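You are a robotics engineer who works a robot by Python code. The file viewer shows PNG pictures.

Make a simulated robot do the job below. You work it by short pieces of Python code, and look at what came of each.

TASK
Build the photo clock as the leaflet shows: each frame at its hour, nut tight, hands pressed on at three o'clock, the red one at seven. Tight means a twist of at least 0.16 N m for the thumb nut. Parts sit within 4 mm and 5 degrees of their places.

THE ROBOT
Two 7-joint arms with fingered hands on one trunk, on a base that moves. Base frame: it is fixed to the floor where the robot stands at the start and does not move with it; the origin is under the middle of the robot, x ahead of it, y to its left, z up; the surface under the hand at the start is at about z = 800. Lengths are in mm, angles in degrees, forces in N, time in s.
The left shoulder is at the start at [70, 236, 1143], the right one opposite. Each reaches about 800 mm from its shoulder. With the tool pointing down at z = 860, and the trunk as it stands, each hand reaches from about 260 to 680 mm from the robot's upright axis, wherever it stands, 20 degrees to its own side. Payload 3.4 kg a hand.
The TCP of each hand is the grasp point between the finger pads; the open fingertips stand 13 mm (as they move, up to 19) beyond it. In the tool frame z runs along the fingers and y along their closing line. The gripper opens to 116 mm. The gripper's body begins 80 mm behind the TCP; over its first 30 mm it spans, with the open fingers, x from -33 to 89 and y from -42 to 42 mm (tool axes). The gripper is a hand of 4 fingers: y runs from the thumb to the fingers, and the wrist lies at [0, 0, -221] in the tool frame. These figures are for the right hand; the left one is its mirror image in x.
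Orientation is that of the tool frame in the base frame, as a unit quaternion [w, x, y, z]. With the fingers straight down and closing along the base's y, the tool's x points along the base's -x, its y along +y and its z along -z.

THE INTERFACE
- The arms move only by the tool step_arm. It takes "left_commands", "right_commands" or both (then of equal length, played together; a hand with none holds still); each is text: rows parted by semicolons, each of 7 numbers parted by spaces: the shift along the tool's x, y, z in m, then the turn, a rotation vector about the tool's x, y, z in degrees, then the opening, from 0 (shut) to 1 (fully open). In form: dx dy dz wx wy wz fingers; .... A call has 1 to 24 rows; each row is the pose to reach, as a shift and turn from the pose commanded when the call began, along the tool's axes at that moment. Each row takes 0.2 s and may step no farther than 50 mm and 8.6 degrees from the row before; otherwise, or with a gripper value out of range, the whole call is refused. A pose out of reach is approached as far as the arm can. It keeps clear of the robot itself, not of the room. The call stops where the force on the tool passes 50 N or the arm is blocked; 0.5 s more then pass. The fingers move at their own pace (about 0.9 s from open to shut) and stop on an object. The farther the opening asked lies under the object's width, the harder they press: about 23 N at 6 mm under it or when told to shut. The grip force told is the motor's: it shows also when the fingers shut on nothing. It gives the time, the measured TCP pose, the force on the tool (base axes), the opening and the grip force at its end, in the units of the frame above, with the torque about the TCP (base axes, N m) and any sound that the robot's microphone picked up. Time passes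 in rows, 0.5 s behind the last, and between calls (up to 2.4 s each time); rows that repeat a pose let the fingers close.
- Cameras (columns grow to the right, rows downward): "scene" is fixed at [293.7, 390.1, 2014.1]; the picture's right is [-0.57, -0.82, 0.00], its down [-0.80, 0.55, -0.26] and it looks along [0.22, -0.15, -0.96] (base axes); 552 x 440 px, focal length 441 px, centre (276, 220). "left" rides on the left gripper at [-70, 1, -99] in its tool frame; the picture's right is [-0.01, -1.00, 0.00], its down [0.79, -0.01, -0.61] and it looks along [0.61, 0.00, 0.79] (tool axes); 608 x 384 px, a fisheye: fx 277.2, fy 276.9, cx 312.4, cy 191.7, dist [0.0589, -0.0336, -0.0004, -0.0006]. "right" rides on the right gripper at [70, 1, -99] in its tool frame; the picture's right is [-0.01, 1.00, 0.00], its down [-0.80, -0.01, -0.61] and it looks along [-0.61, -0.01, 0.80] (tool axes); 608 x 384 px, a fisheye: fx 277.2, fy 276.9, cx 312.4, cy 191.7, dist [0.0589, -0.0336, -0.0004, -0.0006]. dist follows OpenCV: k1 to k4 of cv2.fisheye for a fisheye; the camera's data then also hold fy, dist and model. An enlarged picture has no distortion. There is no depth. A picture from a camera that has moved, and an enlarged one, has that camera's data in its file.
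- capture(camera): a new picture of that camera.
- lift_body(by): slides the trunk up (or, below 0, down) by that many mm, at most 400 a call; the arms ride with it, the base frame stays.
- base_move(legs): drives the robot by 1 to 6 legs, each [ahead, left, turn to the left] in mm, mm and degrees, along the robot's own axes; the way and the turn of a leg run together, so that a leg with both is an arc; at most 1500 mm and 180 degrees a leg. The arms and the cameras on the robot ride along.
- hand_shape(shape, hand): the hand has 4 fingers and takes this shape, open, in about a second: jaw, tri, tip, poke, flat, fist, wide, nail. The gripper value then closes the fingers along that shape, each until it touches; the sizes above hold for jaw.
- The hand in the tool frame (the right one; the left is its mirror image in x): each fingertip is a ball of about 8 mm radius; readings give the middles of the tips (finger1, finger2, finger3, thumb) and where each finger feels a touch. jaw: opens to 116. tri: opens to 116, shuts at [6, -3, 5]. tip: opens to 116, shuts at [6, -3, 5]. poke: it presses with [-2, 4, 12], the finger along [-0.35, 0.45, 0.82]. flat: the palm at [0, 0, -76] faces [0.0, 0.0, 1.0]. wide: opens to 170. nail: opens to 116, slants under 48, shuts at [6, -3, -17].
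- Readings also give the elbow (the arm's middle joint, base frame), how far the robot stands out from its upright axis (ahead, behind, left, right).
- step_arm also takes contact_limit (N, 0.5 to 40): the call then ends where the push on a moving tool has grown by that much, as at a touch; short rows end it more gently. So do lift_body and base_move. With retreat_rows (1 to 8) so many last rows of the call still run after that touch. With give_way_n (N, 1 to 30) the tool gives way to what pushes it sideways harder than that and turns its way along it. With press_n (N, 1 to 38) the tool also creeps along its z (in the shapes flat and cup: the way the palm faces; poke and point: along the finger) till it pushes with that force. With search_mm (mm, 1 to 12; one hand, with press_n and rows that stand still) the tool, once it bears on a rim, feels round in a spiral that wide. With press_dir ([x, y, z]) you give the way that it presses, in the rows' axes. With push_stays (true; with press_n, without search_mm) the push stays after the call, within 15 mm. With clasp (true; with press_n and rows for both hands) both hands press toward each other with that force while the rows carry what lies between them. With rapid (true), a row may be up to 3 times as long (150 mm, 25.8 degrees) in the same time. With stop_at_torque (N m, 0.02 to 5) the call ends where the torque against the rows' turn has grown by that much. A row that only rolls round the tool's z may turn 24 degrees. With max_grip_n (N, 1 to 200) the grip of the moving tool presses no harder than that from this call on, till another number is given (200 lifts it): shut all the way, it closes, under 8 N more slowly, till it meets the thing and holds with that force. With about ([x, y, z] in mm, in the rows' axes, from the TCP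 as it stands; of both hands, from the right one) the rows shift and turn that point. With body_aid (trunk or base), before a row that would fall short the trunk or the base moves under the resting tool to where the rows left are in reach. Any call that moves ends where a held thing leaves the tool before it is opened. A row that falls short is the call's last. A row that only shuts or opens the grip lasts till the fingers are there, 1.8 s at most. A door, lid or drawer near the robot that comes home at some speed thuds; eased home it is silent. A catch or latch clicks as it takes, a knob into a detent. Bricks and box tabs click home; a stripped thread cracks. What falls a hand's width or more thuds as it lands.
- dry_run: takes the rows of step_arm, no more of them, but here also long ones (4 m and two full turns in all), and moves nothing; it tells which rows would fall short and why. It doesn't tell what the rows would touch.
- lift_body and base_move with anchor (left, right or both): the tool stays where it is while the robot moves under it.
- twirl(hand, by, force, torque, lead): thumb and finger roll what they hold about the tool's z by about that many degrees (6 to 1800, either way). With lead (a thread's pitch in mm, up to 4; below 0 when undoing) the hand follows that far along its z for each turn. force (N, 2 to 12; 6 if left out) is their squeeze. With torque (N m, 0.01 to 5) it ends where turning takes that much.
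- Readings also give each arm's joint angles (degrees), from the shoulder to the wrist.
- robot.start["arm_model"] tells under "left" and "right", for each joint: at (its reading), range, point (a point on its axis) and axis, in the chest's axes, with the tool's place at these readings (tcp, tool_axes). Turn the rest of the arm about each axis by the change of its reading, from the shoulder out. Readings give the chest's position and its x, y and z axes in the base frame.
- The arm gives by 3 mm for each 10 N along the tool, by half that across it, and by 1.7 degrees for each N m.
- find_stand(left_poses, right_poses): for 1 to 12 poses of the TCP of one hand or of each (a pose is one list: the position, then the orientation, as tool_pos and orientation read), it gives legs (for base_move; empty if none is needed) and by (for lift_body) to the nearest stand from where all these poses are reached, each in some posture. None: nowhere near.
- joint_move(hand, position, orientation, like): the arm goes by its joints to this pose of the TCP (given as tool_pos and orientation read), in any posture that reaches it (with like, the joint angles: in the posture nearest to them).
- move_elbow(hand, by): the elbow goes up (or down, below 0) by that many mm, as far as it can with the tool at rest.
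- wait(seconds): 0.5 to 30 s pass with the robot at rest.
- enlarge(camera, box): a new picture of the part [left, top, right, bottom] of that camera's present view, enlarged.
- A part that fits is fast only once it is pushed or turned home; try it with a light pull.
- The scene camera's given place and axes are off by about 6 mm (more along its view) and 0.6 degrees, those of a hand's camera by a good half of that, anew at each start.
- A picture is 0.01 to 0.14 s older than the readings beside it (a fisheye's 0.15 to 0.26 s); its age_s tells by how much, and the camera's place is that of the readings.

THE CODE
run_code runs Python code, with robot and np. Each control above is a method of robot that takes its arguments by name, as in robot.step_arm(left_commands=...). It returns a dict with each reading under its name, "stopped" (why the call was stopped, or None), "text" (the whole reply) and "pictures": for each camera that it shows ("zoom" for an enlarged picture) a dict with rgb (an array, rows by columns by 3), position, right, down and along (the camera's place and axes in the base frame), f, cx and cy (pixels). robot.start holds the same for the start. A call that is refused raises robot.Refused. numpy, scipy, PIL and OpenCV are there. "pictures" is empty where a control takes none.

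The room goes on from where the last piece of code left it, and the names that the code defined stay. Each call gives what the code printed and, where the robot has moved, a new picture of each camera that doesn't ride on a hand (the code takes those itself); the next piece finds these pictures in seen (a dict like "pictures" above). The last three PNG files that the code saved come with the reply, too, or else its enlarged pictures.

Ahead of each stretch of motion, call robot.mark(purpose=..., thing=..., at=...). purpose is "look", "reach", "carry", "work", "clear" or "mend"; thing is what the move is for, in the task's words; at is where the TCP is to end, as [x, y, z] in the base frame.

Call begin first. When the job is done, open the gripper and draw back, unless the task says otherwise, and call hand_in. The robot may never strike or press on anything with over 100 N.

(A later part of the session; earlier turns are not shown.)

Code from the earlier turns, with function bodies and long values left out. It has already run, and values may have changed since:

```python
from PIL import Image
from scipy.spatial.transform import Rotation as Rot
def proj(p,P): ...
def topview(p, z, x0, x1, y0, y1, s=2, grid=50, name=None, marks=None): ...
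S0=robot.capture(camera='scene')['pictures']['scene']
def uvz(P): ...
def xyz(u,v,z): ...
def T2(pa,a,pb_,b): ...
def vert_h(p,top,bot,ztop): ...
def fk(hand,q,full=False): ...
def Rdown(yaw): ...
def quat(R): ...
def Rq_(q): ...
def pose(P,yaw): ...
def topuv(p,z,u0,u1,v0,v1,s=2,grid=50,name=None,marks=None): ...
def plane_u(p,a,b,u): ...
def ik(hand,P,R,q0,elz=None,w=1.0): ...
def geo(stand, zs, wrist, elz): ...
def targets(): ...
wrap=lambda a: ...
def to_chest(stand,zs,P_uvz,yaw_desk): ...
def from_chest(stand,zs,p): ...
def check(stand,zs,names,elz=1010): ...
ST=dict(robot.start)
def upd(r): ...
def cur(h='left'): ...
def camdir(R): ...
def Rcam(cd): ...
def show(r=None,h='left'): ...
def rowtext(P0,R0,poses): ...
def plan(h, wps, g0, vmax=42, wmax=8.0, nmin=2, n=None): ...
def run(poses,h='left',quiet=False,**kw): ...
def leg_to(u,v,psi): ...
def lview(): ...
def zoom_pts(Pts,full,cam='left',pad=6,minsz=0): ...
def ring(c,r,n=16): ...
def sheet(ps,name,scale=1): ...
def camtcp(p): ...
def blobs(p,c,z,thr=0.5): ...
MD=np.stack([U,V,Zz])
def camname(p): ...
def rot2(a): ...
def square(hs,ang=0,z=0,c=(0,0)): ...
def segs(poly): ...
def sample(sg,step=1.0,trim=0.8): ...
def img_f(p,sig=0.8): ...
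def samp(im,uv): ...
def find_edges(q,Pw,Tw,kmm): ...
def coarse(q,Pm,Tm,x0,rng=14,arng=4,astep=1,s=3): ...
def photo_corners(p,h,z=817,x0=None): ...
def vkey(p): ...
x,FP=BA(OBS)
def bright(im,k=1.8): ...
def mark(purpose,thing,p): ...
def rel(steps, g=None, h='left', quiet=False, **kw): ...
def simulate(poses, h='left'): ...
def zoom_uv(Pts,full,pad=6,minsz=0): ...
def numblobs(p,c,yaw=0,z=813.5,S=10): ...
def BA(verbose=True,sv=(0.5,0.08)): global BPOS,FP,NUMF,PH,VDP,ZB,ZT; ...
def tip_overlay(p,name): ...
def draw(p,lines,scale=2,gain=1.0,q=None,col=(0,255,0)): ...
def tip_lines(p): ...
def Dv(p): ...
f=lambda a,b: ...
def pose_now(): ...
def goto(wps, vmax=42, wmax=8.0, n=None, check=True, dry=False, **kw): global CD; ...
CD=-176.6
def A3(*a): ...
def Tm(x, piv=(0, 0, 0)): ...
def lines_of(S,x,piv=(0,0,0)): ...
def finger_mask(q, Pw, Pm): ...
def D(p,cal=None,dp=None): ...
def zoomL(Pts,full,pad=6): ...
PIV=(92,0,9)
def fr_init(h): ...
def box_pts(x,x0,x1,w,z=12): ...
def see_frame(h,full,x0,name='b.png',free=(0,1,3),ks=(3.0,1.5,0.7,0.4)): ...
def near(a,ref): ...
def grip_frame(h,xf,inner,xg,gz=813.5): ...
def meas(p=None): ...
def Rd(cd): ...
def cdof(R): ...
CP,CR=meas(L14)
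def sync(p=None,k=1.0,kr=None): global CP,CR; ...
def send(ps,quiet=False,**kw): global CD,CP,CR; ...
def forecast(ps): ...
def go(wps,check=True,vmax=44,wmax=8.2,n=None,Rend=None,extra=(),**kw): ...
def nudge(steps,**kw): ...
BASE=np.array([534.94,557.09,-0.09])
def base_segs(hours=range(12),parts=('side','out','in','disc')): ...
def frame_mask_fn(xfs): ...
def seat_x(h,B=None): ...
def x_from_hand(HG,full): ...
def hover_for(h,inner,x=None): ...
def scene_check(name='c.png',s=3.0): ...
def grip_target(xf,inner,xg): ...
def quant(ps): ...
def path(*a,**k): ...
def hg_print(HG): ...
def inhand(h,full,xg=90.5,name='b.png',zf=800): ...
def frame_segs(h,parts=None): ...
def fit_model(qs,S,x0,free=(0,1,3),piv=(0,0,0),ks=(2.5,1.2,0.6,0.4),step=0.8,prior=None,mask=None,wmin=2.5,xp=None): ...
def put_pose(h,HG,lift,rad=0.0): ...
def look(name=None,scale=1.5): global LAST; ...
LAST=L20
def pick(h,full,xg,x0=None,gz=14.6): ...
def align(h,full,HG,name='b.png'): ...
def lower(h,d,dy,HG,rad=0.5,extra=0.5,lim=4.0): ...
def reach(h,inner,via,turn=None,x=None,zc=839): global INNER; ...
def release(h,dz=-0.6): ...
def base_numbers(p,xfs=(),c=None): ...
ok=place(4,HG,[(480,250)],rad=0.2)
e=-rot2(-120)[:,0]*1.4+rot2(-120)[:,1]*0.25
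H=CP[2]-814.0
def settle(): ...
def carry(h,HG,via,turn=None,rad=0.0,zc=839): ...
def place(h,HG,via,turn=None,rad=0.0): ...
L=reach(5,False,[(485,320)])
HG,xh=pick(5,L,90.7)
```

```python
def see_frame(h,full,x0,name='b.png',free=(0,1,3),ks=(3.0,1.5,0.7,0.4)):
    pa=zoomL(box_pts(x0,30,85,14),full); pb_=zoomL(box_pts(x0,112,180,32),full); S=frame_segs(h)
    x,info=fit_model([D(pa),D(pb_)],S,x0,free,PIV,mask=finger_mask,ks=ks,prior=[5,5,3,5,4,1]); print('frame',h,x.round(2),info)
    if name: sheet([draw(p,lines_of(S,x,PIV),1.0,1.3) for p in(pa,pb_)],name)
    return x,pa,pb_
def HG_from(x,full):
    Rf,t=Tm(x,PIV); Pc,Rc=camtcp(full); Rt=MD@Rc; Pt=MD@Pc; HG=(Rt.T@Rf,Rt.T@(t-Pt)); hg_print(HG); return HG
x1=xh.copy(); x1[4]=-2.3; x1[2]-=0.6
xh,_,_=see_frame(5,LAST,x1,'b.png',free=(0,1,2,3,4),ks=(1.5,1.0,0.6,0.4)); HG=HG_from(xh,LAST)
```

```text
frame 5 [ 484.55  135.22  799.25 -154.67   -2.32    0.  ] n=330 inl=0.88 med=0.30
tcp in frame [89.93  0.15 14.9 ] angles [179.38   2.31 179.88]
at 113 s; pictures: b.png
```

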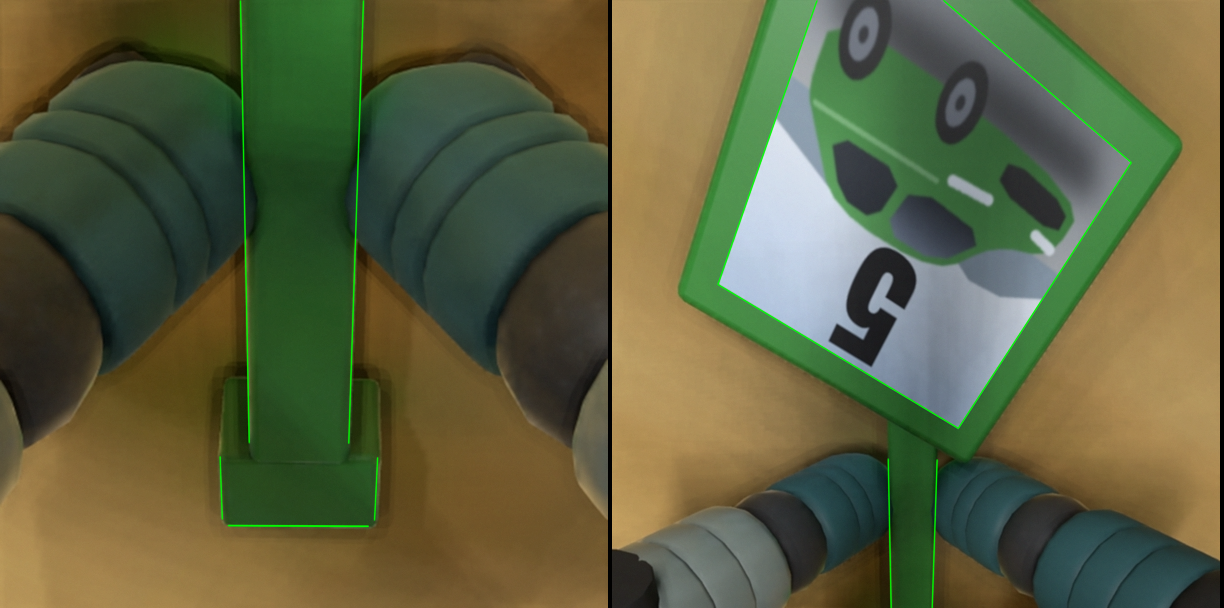

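```python
def put_pose(h,HG,lift,rad=0.0):
    Rf=rot2(BASE[2]-30*h); tf=A3(BASE[0],BASE[1],800+lift)+Rf@A3(rad,0,0)
    Rx=Rf@HG[0].T; yaw=cdof(Rx); Rt=Rx if np.degrees(np.arccos(min(1,-Rx[2,2])))>0.8 else Rd(yaw)
    pv=A3(60,0,9); return Rf@pv+tf-Rt@(HG[0]@pv+HG[1]),yaw,Rt
def carry(h,HG,via,turn=None,rad=0.0,zc=839):
    sync(LAST,0.6)
    Pp,cdp,Rt=put_pose(h,HG,13.5,rad); cdp=near(cdp,CD if turn is None else CD+turn); print('put',Pp.round(1),round(cdp,1),'turn',round(cdp-CD,1))
    mark('carry',f'frame {h}',Pp-[0,0,13])
    pts=[CP[:2]]+[np.array(v,float) for v in via]+[Pp[:2]]; s=np.r_[0,np.cumsum(np.linalg.norm(np.diff(pts,axis=0),axis=1))]; s/=s[-1]
    d=(pts[1]-pts[0]); d=d/np.linalg.norm(d)*2
    w=[(CP[0]+d[0],CP[1]+d[1],832,CD,0)]+[(*p,zc,CD+(cdp-CD)*k,0) for p,k in zip(pts[1:-1],s[1:-1])]+[(Pp[0],Pp[1],Pp[2]+6,cdp,0),(*Pp,cdp,0)]
    r=go(w,Rend=Rt); settle(); L=look('a.png'); return align(h,L,HG)
ok=place(5,HG,[(450,350)]); print(ok)
```

```text
put [457.2 511.9 828.4] -149.3 turn 5.1
forecast: rows 13 shelf clearance 130 at [ 485.  142. 1055.] max v 619 q7 -40..21 end q [ 46. 124. -84. 123.  92. -49. -39.] elbow [ 217.  554. 1241.] err 0.0
t=116.8 stop=None uvz=[458.06 512.31 827.6 ] cd=-149.28 tilt=2.39 w=2.5 gf=14.1 F=[0.9, -0.3, 0.1] T=[-0.02, -0.03, 0.01]
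   q [46.1, 123.9, -84.3, 122.6, 91.5, -49.6, -38.9] elbow [ 218.  555. 1240.] chest z 1147.2
   | left_touch: [[-18.6, 4.4, 5.2], [19.1, 3.8, 4.6], [18.8, -4.3, 5.4], [-17.3, -4.6, 4.9]]
   | left joints allow a turn about the tool's z of: [130.0, -210.0]
   cmd [457.21 511.86 828.4 ] -149.28
look: tcp [458.84 512.06 827.56] cd -149.29 | off from commanded [ 1.63  0.2  -0.83] [ 0.14  0.07 -0.  ]
frame 5 [ 457.3   510.97  814.18 -149.21    3.63    0.  ] n=306 inl=0.97 med=0.43
base by numerals [3, 4, 6, 7, 8, 9, 10] [535.2  557.02 799.94   0.05] rms px 0.16
base by edges [534.57 556.89 800.24   0.03] n=348 inl=0.36 med=1.93
frame in slot axes: foot [-1.55  0.23 17.52] mid-slot [-1.59  0.44 16.5 ] head [-1.79  1.68 10.49] yaw 0.75
[ -1.82  -0.02 -16.5 ] -0.75
t=119.4 stop=stopped in row 7 (left hand): the force on the tool changed by as much as was asked; the commanded pose now lies on the row's line, as far along as the tool got uvz=[455.43 511.16 816.2 ] cd=-149.86 tilt=2.07 w=2.8 gf=13.6 F=[0.0, -0.5, 1.1] T=[-0.05, 0.1, -0.01]
   q [45.4, 122.3, -85.7, 121.8, 90.4, -47.9, -38.7] elbow [ 222.  558. 1237.] chest z 1147.1
   | left_touch: [[-19.0, 4.6, 5.0], [19.1, 5.0, 3.1], [19.2, -4.2, 3.7], [-18.7, -4.9, 4.3]]
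   | left joints allow a turn about the tool's z of: [130.0, -210.0]
   | stopped in row 7 (left hand): the force on the tool changed by as much as was asked; the commanded pose now lies on the row's line, as far along as the tool got
   cmd [455.43 511.16 816.2 ] -149.86
look: tcp [456.46 512.45 815.36] cd -149.87 | off from commanded [ 1.03  1.29 -0.84] [0.05 0.37 0.17]
frame 5 [ 455.12  512.17  802.39 -149.92    2.34    0.  ] n=317 inl=0.92 med=0.40
base by numerals [3, 4, 6, 7, 8, 9, 10] [535.4  557.95 800.01  -0.12] rms px 0.16
base by edges [534.59 558.   800.08  -0.13] n=194 inl=0.65 med=1.16
frame in slot axes: foot [ 0.29 -0.37  4.53] mid-slot [ 0.28 -0.31  3.88] head [ 0.2   0.01 -0.  ] yaw 0.2
False
at 119 s; pictures: scene, a.png, c.png, b.png
```

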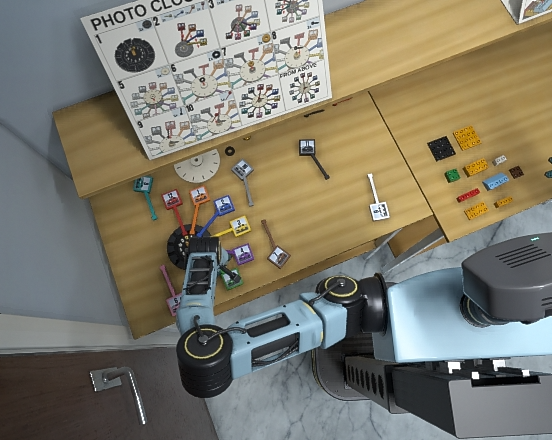

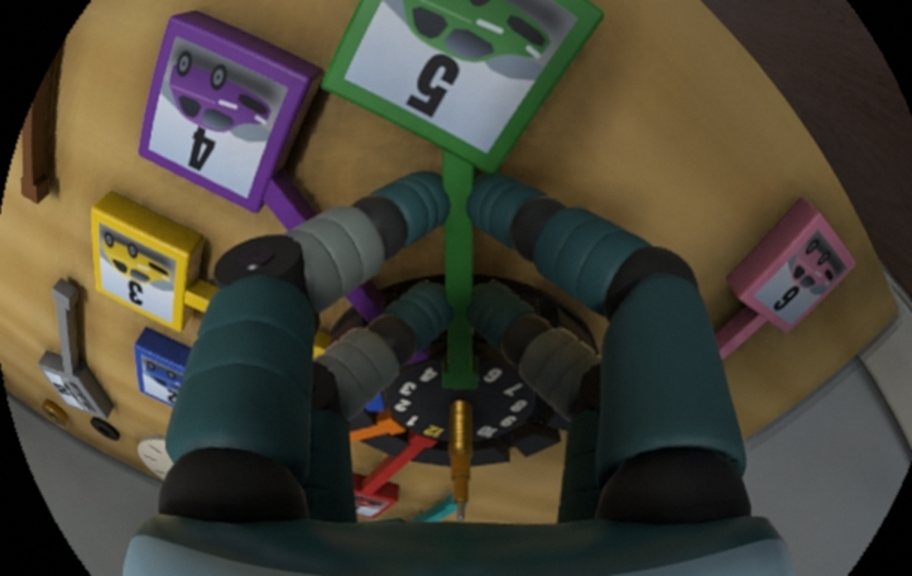

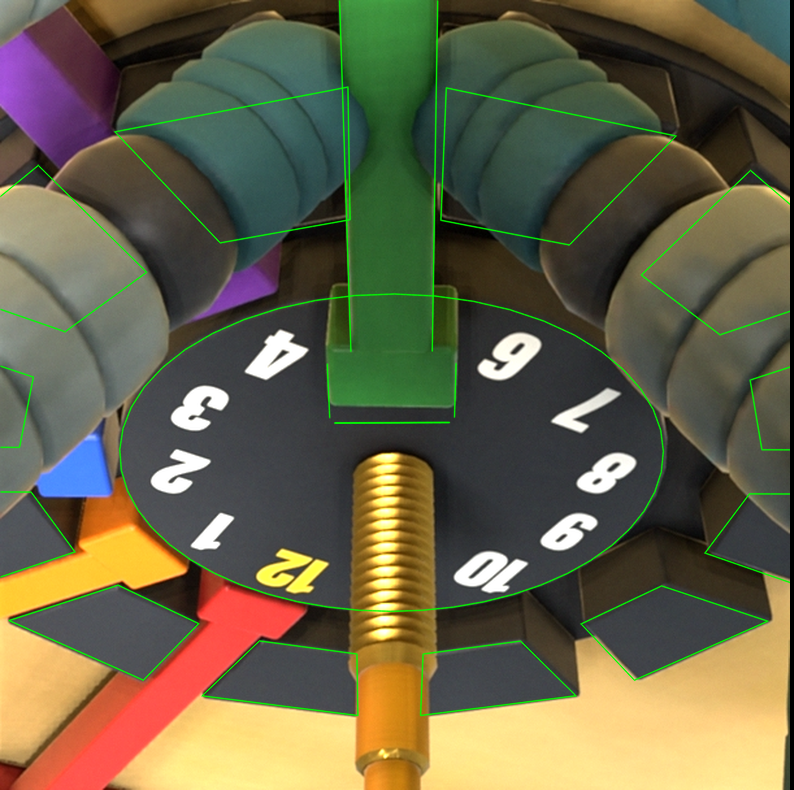

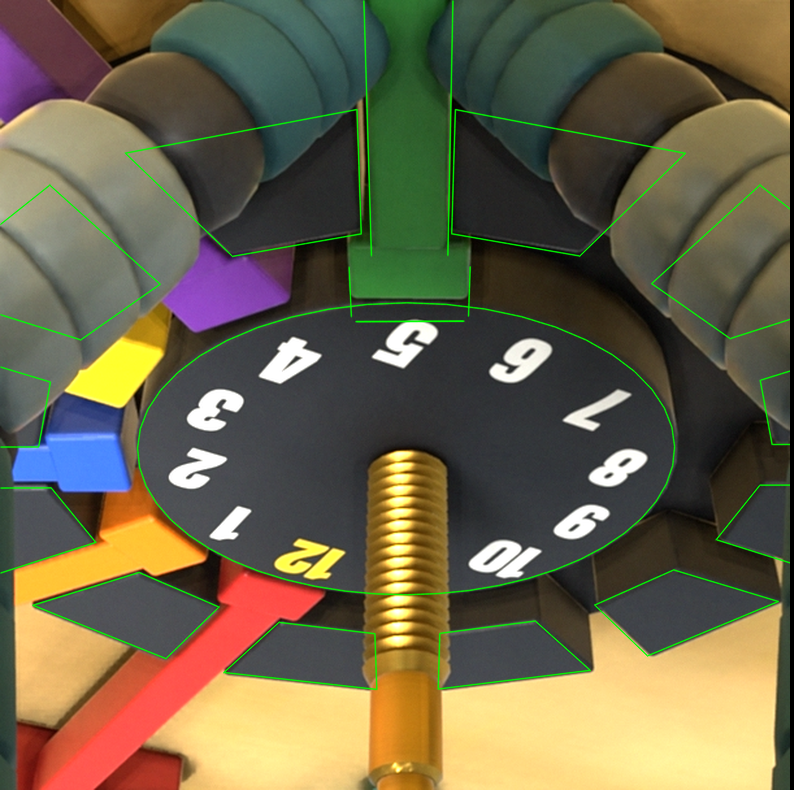

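```python
def edge_support(qs,S,x):
    Pm,Tn,I=sample(S,0.8); R,t=Tm(x,PIV); tot=0
    for q in qs:
        Pw=Pm@R.T+t; e,n,w,sc=find_edges(q,Pw,Tn@R.T,0.35); off=np.abs(((proj(q,Pw)-e)*n).sum(1))/np.maximum(sc,1)
        tot+=(np.minimum(w,15)*(off<0.25)*np.where(Pm[:,0]<44,3,1)*finger_mask(q,Pw,Pm)).sum()
    return tot
def see_frame(h,full,x0,name='b.png',free=(0,1,3),ks=(3.0,1.5,0.7,0.4)):
    pa=zoomL(box_pts(x0,30,85,14),full); pb_=zoomL(box_pts(x0,112,180,32),full); S=frame_segs(h); qs=[D(pa),D(pb_)]; best=None
    for dp in((0,1,2,3,-1,-2) if 4 in free else (0,)):
        x1=np.array(x0,float); x1[4]+=dp
        if 4 in free:
            x1[2]+=dp*0.3; x1,_=fit_model(qs,S,x1,(0,1,2,3),PIV,mask=finger_mask,ks=(1.5,),prior=[5,5,3,5,4,1])
        x,info=fit_model(qs,S,x1,free,PIV,mask=finger_mask,ks=ks,prior=[5,5,3,5,1,1]); sc=edge_support(qs,S,x)
        if best is None or sc>best[0]: best=(sc,x,info)
    _,x,info=best; print('frame',h,x.round(2),info)
    if name: sheet([draw(p,lines_of(S,x,PIV),1.0,1.3) for p in(pa,pb_)],name)
    return x,pa,pb_
Rv=Rd(CD); P1=CP+A3(0,0,-1.0); P2=CP+A3(0,0,-1.8)
r=send([(P1,Rot.from_matrix([CR,Rv]).mean().as_matrix(),0),(P2,Rv,0)],contact_limit=6)
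settle(); L=look(); d2,dy2,e2=align(5,L,HG)
```

```text
t=120.2 stop=None uvz=[456.81 511.44 814.1 ] cd=-149.74 tilt=0.36 w=2.6 gf=14.1 F=[0.4, -0.7, 2.1] T=[-0.04, 0.01, -0.01]
   q [45.7, 121.4, -85.6, 120.0, 93.3, -49.1, -41.2] elbow [ 226.  561. 1234.] chest z 1147.2
   | left_touch: [[-19.2, 3.9, 4.5], [19.1, 3.8, 4.1], [19.2, -4.0, 3.7], [-18.5, -4.5, 5.5]]
   | left joints allow a turn about the tool's z of: [130.0, -210.0]
   cmd [455.43 511.16 814.4 ] -149.86
look: tcp [456.09 511.44 814.64] cd -149.77 | off from commanded [0.65 0.28 0.24] [ 0.06 -0.3   0.09]
frame 5 [ 453.96  510.58  801.66 -150.04    0.96    0.  ] n=333 inl=0.90 med=0.33
base by numerals [3, 4, 5, 6, 7, 8, 9, 10] [534.16 556.71 800.8   -0.03] rms px 0.17
base by edges [533.37 556.77 800.87  -0.03] n=176 inl=0.63 med=1.07
frame in slot axes: foot [0.36 0.02 1.73] mid-slot [0.36 0.02 1.46] head [ 0.35  0.01 -0.13] yaw -0.01
at 121 s; pictures: scene, b.png
```

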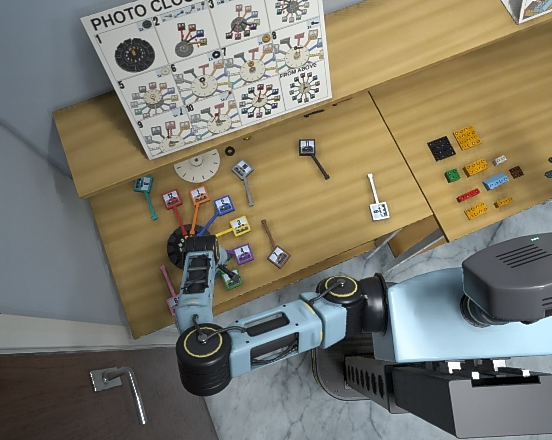

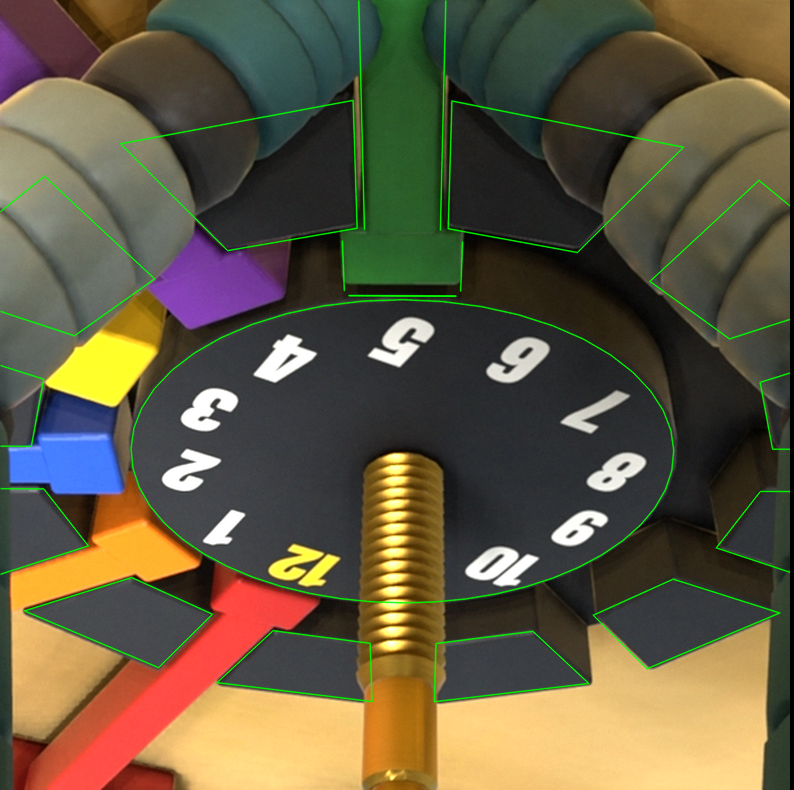

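```python
def scene_locate(h,head,yaw):
    uv=proj(D(S0),np.r_[head,814]); p=robot.enlarge(camera='scene',box=[int(uv[0]-46),int(uv[1]-37),int(uv[0]+46),int(uv[1]+37)])['pictures']['zoom']; q=D(p)
    Pm,Tn,I=sample(segs(square(19.05)),2); x=coarse(q,Pm,Tn,np.array([head[0],head[1],814.3,yaw]),rng=10,arng=12,astep=1.5)
    FP[h]=np.array([x[0],x[1],x[3]]); S=frame_segs(h); x,info=fit_model([q],S,fr_init(h),(0,1,3),PIV,ks=(2,1.2,0.9))
    R,t=Tm(x,PIV); c=R@A3(150,0,0)+t; FP[h]=np.array([c[0],c[1],x[3]+30*h]); print('scene: frame',h,FP[h].round(1),info); return draw(p,lines_of(S,x,PIV),1,1.3)
ims=[scene_locate(10,(687,330),-82),scene_locate(9,(420,24),101),scene_locate(7,(411,340),30)]
sheet(ims,'d.png')
FP[6]=np.array([398.2,642.5,2.6])
release(5,-0.3)
L=reach(6,False,[(446,580)])
xf,_,_=see_frame(6,L,fr_init(6),'b.png',free=(0,1,2,3))
Image.open('d.png').save('c.png')
```

```text
scene: frame 10 [691.8 337.3 -68.6] n=386 inl=0.92 med=0.42
scene: frame 9 [419.4  33.5  86.7] n=179 inl=0.51 med=1.48
scene: frame 7 [410.8 340.7  29.8] n=394 inl=0.74 med=0.65
let go 20.8 [-0.7, 0.3, -0.2] None
hover [458.1 645.2] -177.4 turn -27.5
forecast: rows 8 shelf clearance 155 at [ 457.  642. 1058.] max v 681 q7 -100..-44 end q [  54.  121.  -93.   95.  108.  -56. -100.] elbow [ 214.  564. 1215.] err 0.0
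t=124.2 stop=None uvz=[457.96 647.2  829.5 ] cd=-177.10 tilt=0.23 w=22.7 gf=0.0 F=[-0.6, 0.7, 0.0] T=[0.01, 0.0, 0.05]
   q [53.3, 120.7, -92.6, 94.0, 108.9, -55.4, -100.1] elbow [ 216.  564. 1216.] chest z 1147.2
   | left joints allow a turn about the tool's z of: [70.0, -300.0]
   cmd [458.14 645.22 830.  ] -177.4
look: tcp [458.91 646.58 828.74] cd -177.16 | off from commanded [ 0.77  1.36 -1.26] [0.01 0.17 0.24]
frame 6 [ 456.68  644.91  799.   -177.75    0.      0.  ] n=386 inl=0.94 med=0.80
at 124 s; pictures: scene, a.png, b.png, c.png
```

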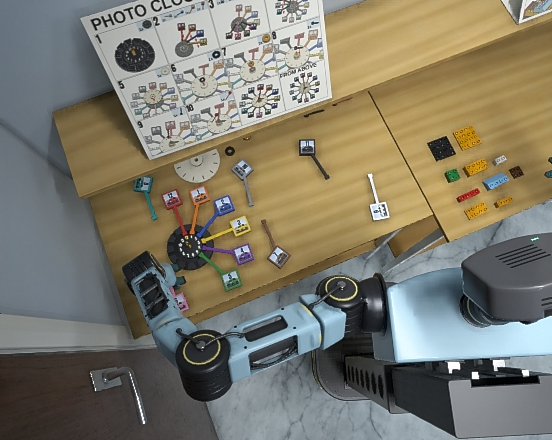

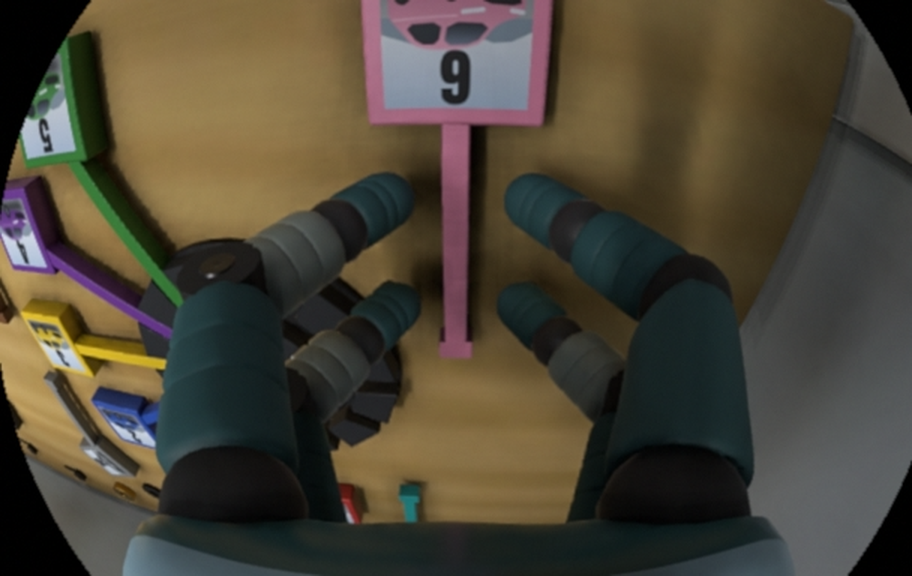

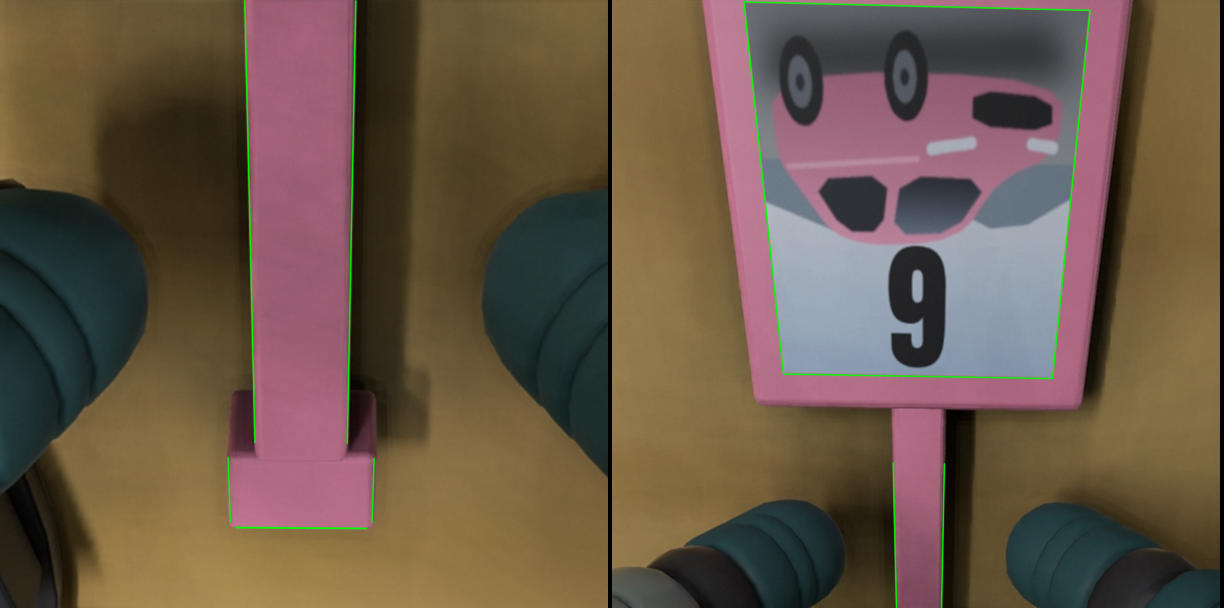

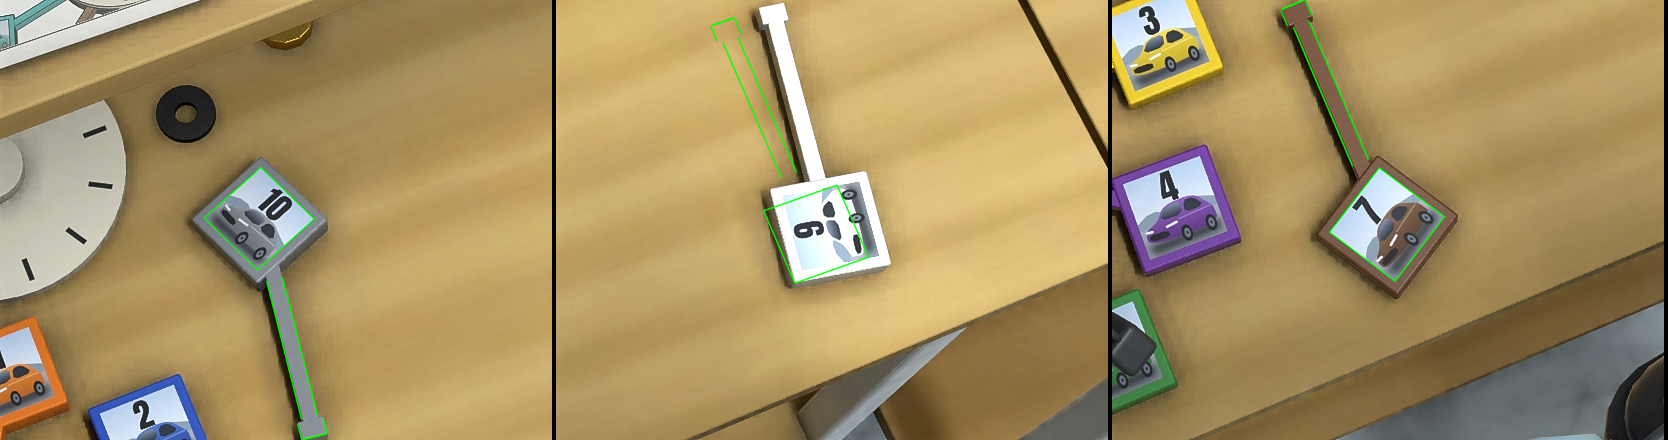

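```python
def put_pose(h,HG,lift,rad=0.0):
    Rf=rot2(BASE[2]-30*h); tf=A3(BASE[0],BASE[1],800+lift)+Rf@A3(rad,0,0)
    yaw=cdof(Rf@HG[0].T); Rt=Rd(yaw); pv=A3(60,0,9); return Rf@pv+tf-Rt@(HG[0]@pv+HG[1]),yaw,Rt
HG,xh=pick(6,L,93,gz=14.4)
assert 89<(-HG[0].T@HG[1])[0]<97
ok=place(6,HG,[(442,600)]); print(ok)
```

```text
frame 6 [ 456.68  644.91  799.01 -177.75    0.      0.  ] n=386 inl=0.94 med=0.79
delta [ -3.65  -0.85 -15.24] -0.55
t=126.6 stop=None uvz=[455.26 645.93 813.7 ] cd=-177.68 tilt=0.23 w=4.4 gf=14.4 F=[0.6, 0.1, 1.7] T=[-0.02, -0.07, 0.02]
   q [53.3, 119.7, -94.9, 93.8, 108.8, -52.9, -100.5] elbow [ 220.  566. 1210.] chest z 1147.2
   | left_touch: [[-18.8, 3.9, 4.0], [18.7, 4.7, 6.2], [18.4, -3.8, 5.0], [-17.8, -3.8, 5.0]]
   | left joints allow a turn about the tool's z of: [70.0, -300.0]
   cmd [454.49 644.37 814.76] -177.95
[[-19.1, 8.5, 4.3], [18.6, 9.8, 5.4], [19.3, -8.6, 5.3], [-19.3, -9.1, 3.8]]
look: tcp [454.82 646.21 813.26] cd -177.66 | off from commanded [ 0.33  1.85 -1.5 ] [-0.05  0.09  0.28]
frame 6 in hand [ 455.45  645.82  799.67 -177.98    0.39    0.  ] n=357 inl=0.96 med=0.41
tcp in frame [92.78 -0.54 13.41] angles [ 179.68   -0.38 -179.94]
put [442.1 557.5 826.7] -179.6 turn -1.6
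forecast: rows 5 shelf clearance 163 at [ 449.  629. 1058.] max v 665 q7 -98..-83 end q [ 49. 126. -89. 115.  99. -51. -83.] elbow [ 203.  556. 1237.] err 0.0
t=128.1 stop=None uvz=[441.47 557.2  825.8 ] cd=-179.64 tilt=0.11 w=4.4 gf=14.4 F=[0.1, -0.5, 0.7] T=[0.01, 0.0, -0.02]
   q [48.4, 125.9, -89.2, 115.6, 99.2, -49.9, -83.0] elbow [ 201.  555. 1238.] chest z 1147.2
   | left_touch: [[-18.4, 4.2, 4.4], [18.5, 4.4, 4.7], [19.8, -3.6, 4.7], [-17.3, -4.5, 4.3]]
   | left joints allow a turn about the tool's z of: [90.0, -290.0]
   cmd [442.13 557.47 826.69] -179.58
look: tcp [441.63 556.39 825.75] cd -179.68 | off from commanded [-0.5  -1.08 -0.94] [-0.06 -0.13 -0.1 ]
frame 6 [442.49 555.57 812.38 179.95   0.62   0.  ] n=347 inl=0.93 med=0.39
base by numerals [4, 7, 8, 9, 10, 11] [534.3  556.61 800.69  -0.11] rms px 0.18
base by edges [533.48 556.84 800.93  -0.11] n=280 inl=0.54 med=1.06
frame in slot axes: foot [-0.39  1.22 12.21] mid-slot [-0.39  1.24 12.03] head [-0.4   1.32 11.  ] yaw 0.05
[ -0.39   1.27 -12.03] -0.05
t=130.1 stop=None uvz=[442.29 558.7  813.4 ] cd=-179.64 tilt=0.16 w=4.5 gf=13.8 F=[-0.2, -1.1, 0.6] T=[-0.05, 0.0, -0.02]
   q [48.2, 124.2, -90.7, 114.2, 98.7, -48.3, -82.9] elbow [ 211.  556. 1235.] chest z 1147.2
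   | left_touch: [[-19.0, 3.7, 4.0], [18.6, 5.2, 4.7], [19.3, -3.4, 5.2], [-17.3, -3.7, 3.7]]
   | left joints allow a turn about the tool's z of: [90.0, -260.0]
   cmd [441.75 558.74 814.  ] -179.63
look: tcp [442.78 558.55 814.72] cd -179.6 | off from commanded [ 1.04 -0.19  0.72] [-0.13 -0.06  0.04]
frame 6 [ 443.82  557.92  801.98 -180.12    0.62    0.  ] n=350 inl=0.86 med=0.38
base by numerals [4, 5, 7, 8, 9, 10, 11] [535.79 557.59 799.48   0.08] rms px 0.15
base by edges [535.12 557.86 799.55   0.08] n=189 inl=0.63 med=0.95
frame in slot axes: foot [-0.19 -0.21  3.06] mid-slot [-0.19 -0.27  2.88] head [-0.2  -0.6   1.86] yaw -0.2
False
at 130 s; pictures: scene, a.png, c.png, b.png
```

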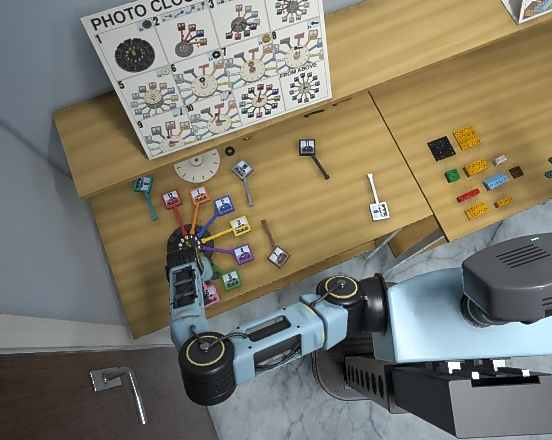

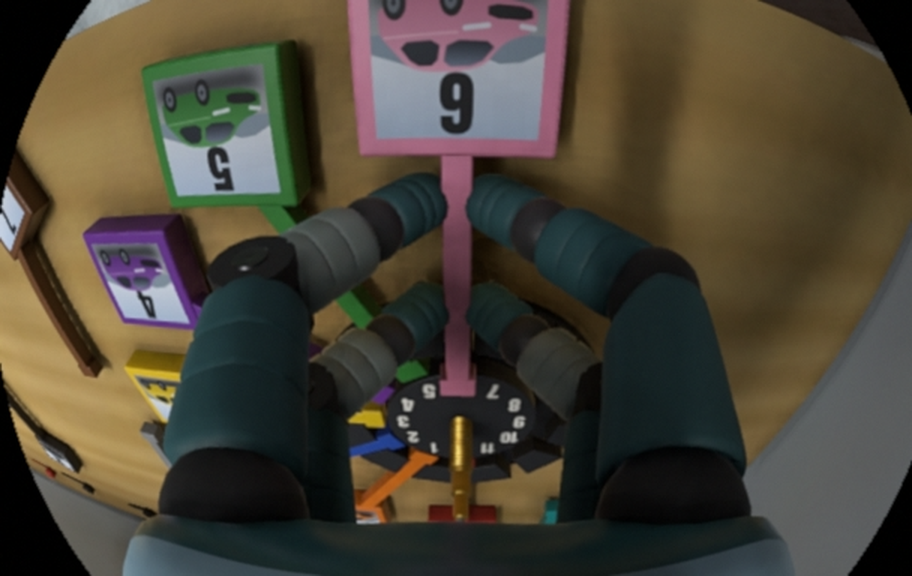

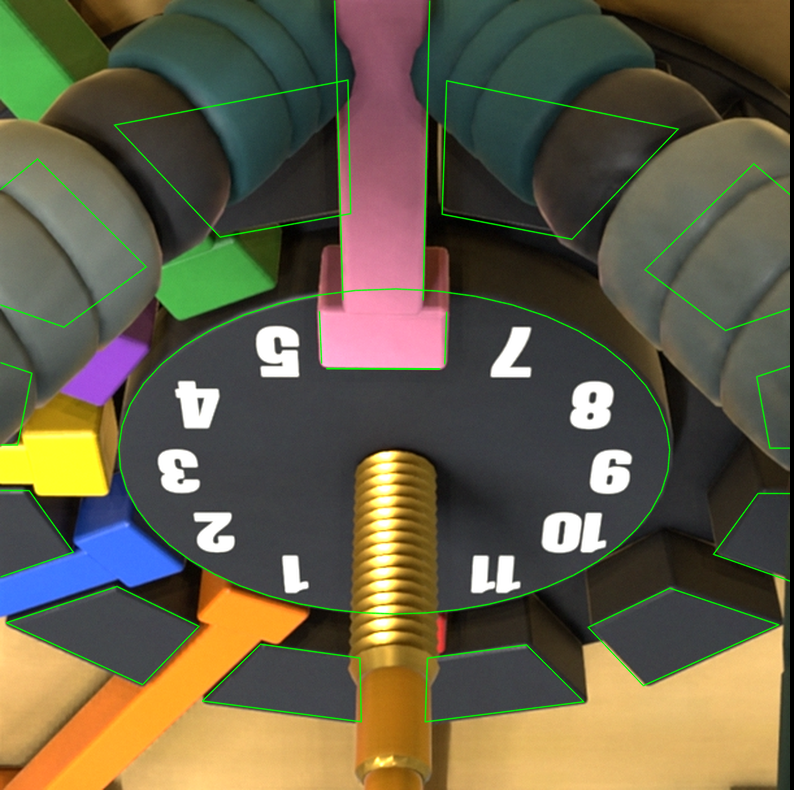

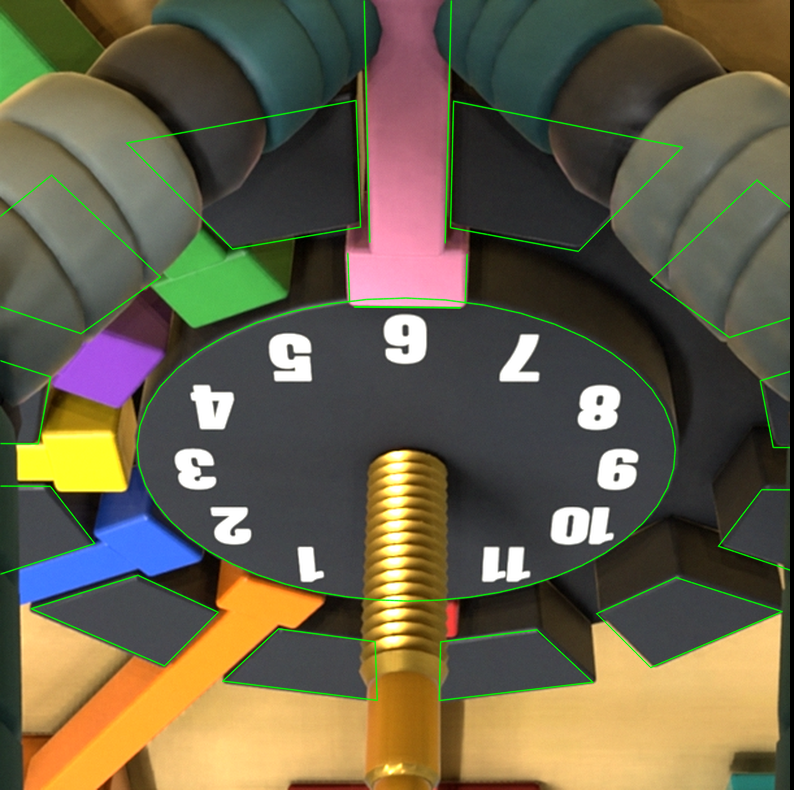

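```python
def lower(h,d,dy,HG,rad=0.0,extra=0.9,lim=4.0):
    e=rot2(BASE[2]-30*h)[:,0]*rad; zt=800+(-HG[0].T@HG[1])[2]; H=0.5*(meas(LAST)[0][2]-zt-d[2])+extra
    zs=[0.5,2.0]+list(np.linspace(2.0,H-0.8,int(np.ceil(H/4.5))+1)[1:])+[H-0.1,H]
    r=nudge([(d[0]+e[0],d[1]+e[1],-z,dy) for z in zs],contact_limit=lim)
    L=look(); return r,align(h,L,HG)
release(6,-1.3)
L=reach(7,False,[(450,450)])
scene_check('d.png')
HG,xh=pick(7,L,90.3,gz=14.3)
Image.open('d.png').save('c.png')
```

```text
let go 23.1 [-0.2, -1.3, 4.3] None
hover [470.8 340.5] -180.2 turn -0.5
forecast: rows 10 shelf clearance 143 at [ 470.  344. 1058.] max v 620 q7 -83..-33 end q [ 45. 102. -70. 135.  78. -67. -33.] elbow [ 297.  557. 1177.] err 0.0
t=134.4 stop=None uvz=[470.65 339.55 830.6 ] cd=179.91 tilt=0.00 w=22.1 gf=0.0 F=[0.0, 0.2, -0.2] T=[0.03, 0.0, 0.02]
   q [43.7, 102.6, -68.7, 135.7, 78.5, -66.6, -32.4] elbow [ 297.  558. 1180.] chest z 1147.0
   | left joints allow a turn about the tool's z of: [140.0, -200.0]
   cmd [470.79 340.52 830.  ] -180.16
look: tcp [469.71 338.98 830.46] cd 179.96 | off from commanded [-1.08 -1.54  0.46] [-0.03 -0.06  0.12]
frame 7 [ 467.17  339.6   798.77 -180.17    0.      0.  ] n=360 inl=0.95 med=0.70
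delta [ -0.44   1.46 -16.68] -0.17
t=136.2 stop=None uvz=[470.18 341.39 814.9 ] cd=179.44 tilt=0.00 w=1.7 gf=3.0 F=[1.0, -0.1, 6.4] T=[-0.03, 0.01, -0.02]
   q [42.0, 101.2, -70.3, 134.3, 75.9, -64.4, -32.5] elbow [ 302.  558. 1173.] chest z 1147.5
   | left_touch: [[-18.9, 8.2, 9.3], [18.6, 9.3, 12.5], [18.1, -7.2, 9.0], [-17.6, -6.5, 10.5]]
   | left joints allow a turn about the tool's z of: [140.0, -200.0]
   cmd [470.36 341.98 813.32] -180.33
[[-19.1, 10.9, 5.3], [17.9, 12.4, 5.2], [18.3, -10.2, 5.1], [-19.4, -9.2, 5.2]]
look: tcp [470.52 341.02 814.95] cd 179.44 | off from commanded [ 0.16 -0.97  1.63] [-0.01 -0.05 -0.23]
frame 7 in hand [468.51 340.39 801.68 179.75   0.64   0.  ] n=355 inl=0.92 med=0.23
tcp in frame [89.8  -0.48 13.27] angles [-179.68   -0.56 -179.99]
at 136 s; pictures: scene, a.png, b.png, c.png
```

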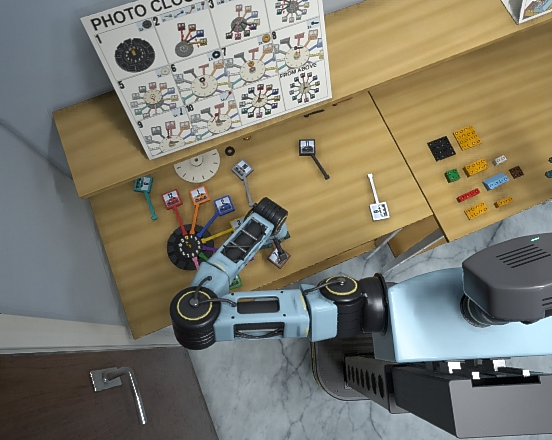

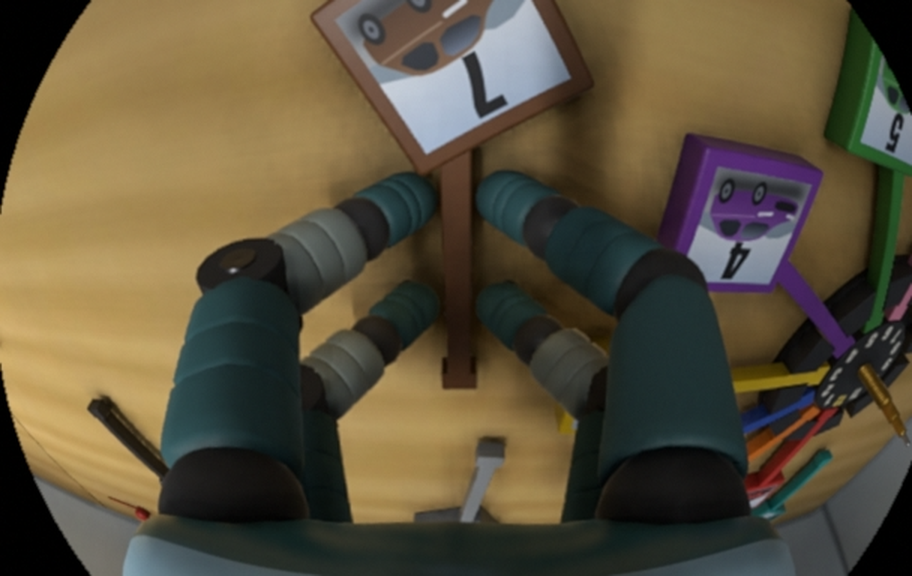

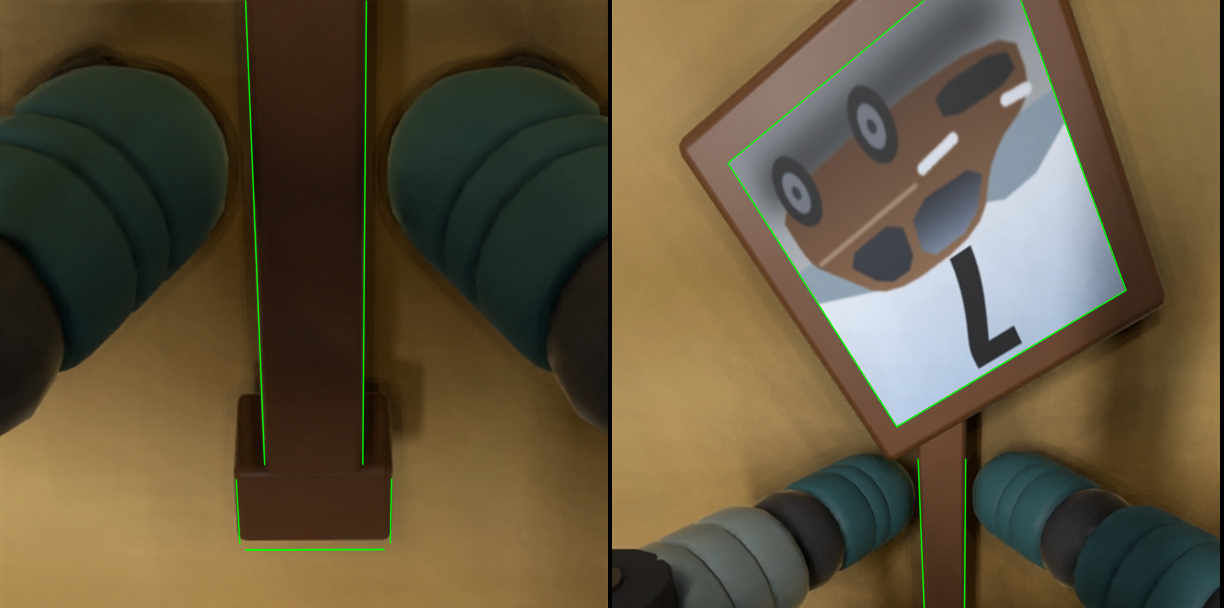

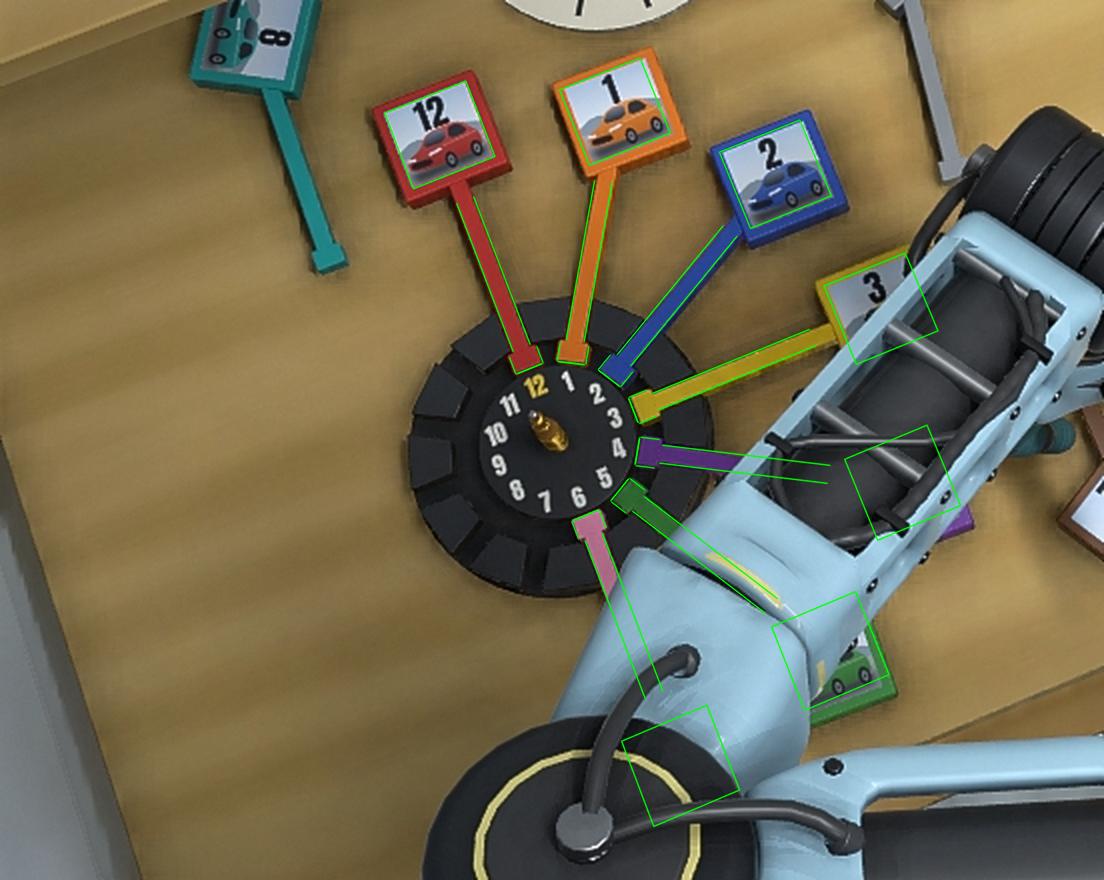

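```python
r=nudge([(0,0,1.8,0,0),(0,0,1.8,0,0),(0,0,1.8,0,0)],max_grip_n=14); print(ST['left_fingertips'])
L=look('a.png'); HG,xh=inhand(7,L,90)
```

```text
t=136.9 stop=None uvz=[469.94 341.55 815.2 ] cd=179.57 tilt=0.11 w=3.9 gf=14.1 F=[0.5, -0.5, 0.8] T=[0.01, 0.02, 0.05]
   q [42.0, 101.2, -70.2, 134.4, 76.1, -64.7, -32.4] elbow [ 302.  558. 1173.] chest z 1146.1
   | left_mean force: [-0.14, 0.27, 0.12]
   | left_touch: [[-19.5, 5.2, 3.5], [18.9, 4.9, 4.5], [19.5, -3.5, 3.9], [-18.7, -2.5, 3.5]]
   | left joints allow a turn about the tool's z of: [140.0, -200.0]
   cmd [470.36 341.98 815.12] -180.33
[[-18.9, 9.9, 4.2], [18.8, 9.9, 3.5], [19.1, -8.4, 4.6], [-18.5, -8.1, 3.5]]
look: tcp [469.83 340.77 815.31] cd 179.53 | off from commanded [-0.53 -1.21  0.19] [ 0.03  0.1  -0.14]
frame 7 in hand [467.57 339.64 802.36 180.21  -0.02   0.  ] n=345 inl=0.90 med=0.29
tcp in frame [89.8  -0.79 13.  ] angles [-179.3    -0.07  179.94]
at 137 s; pictures: scene, a.png, b.png
```

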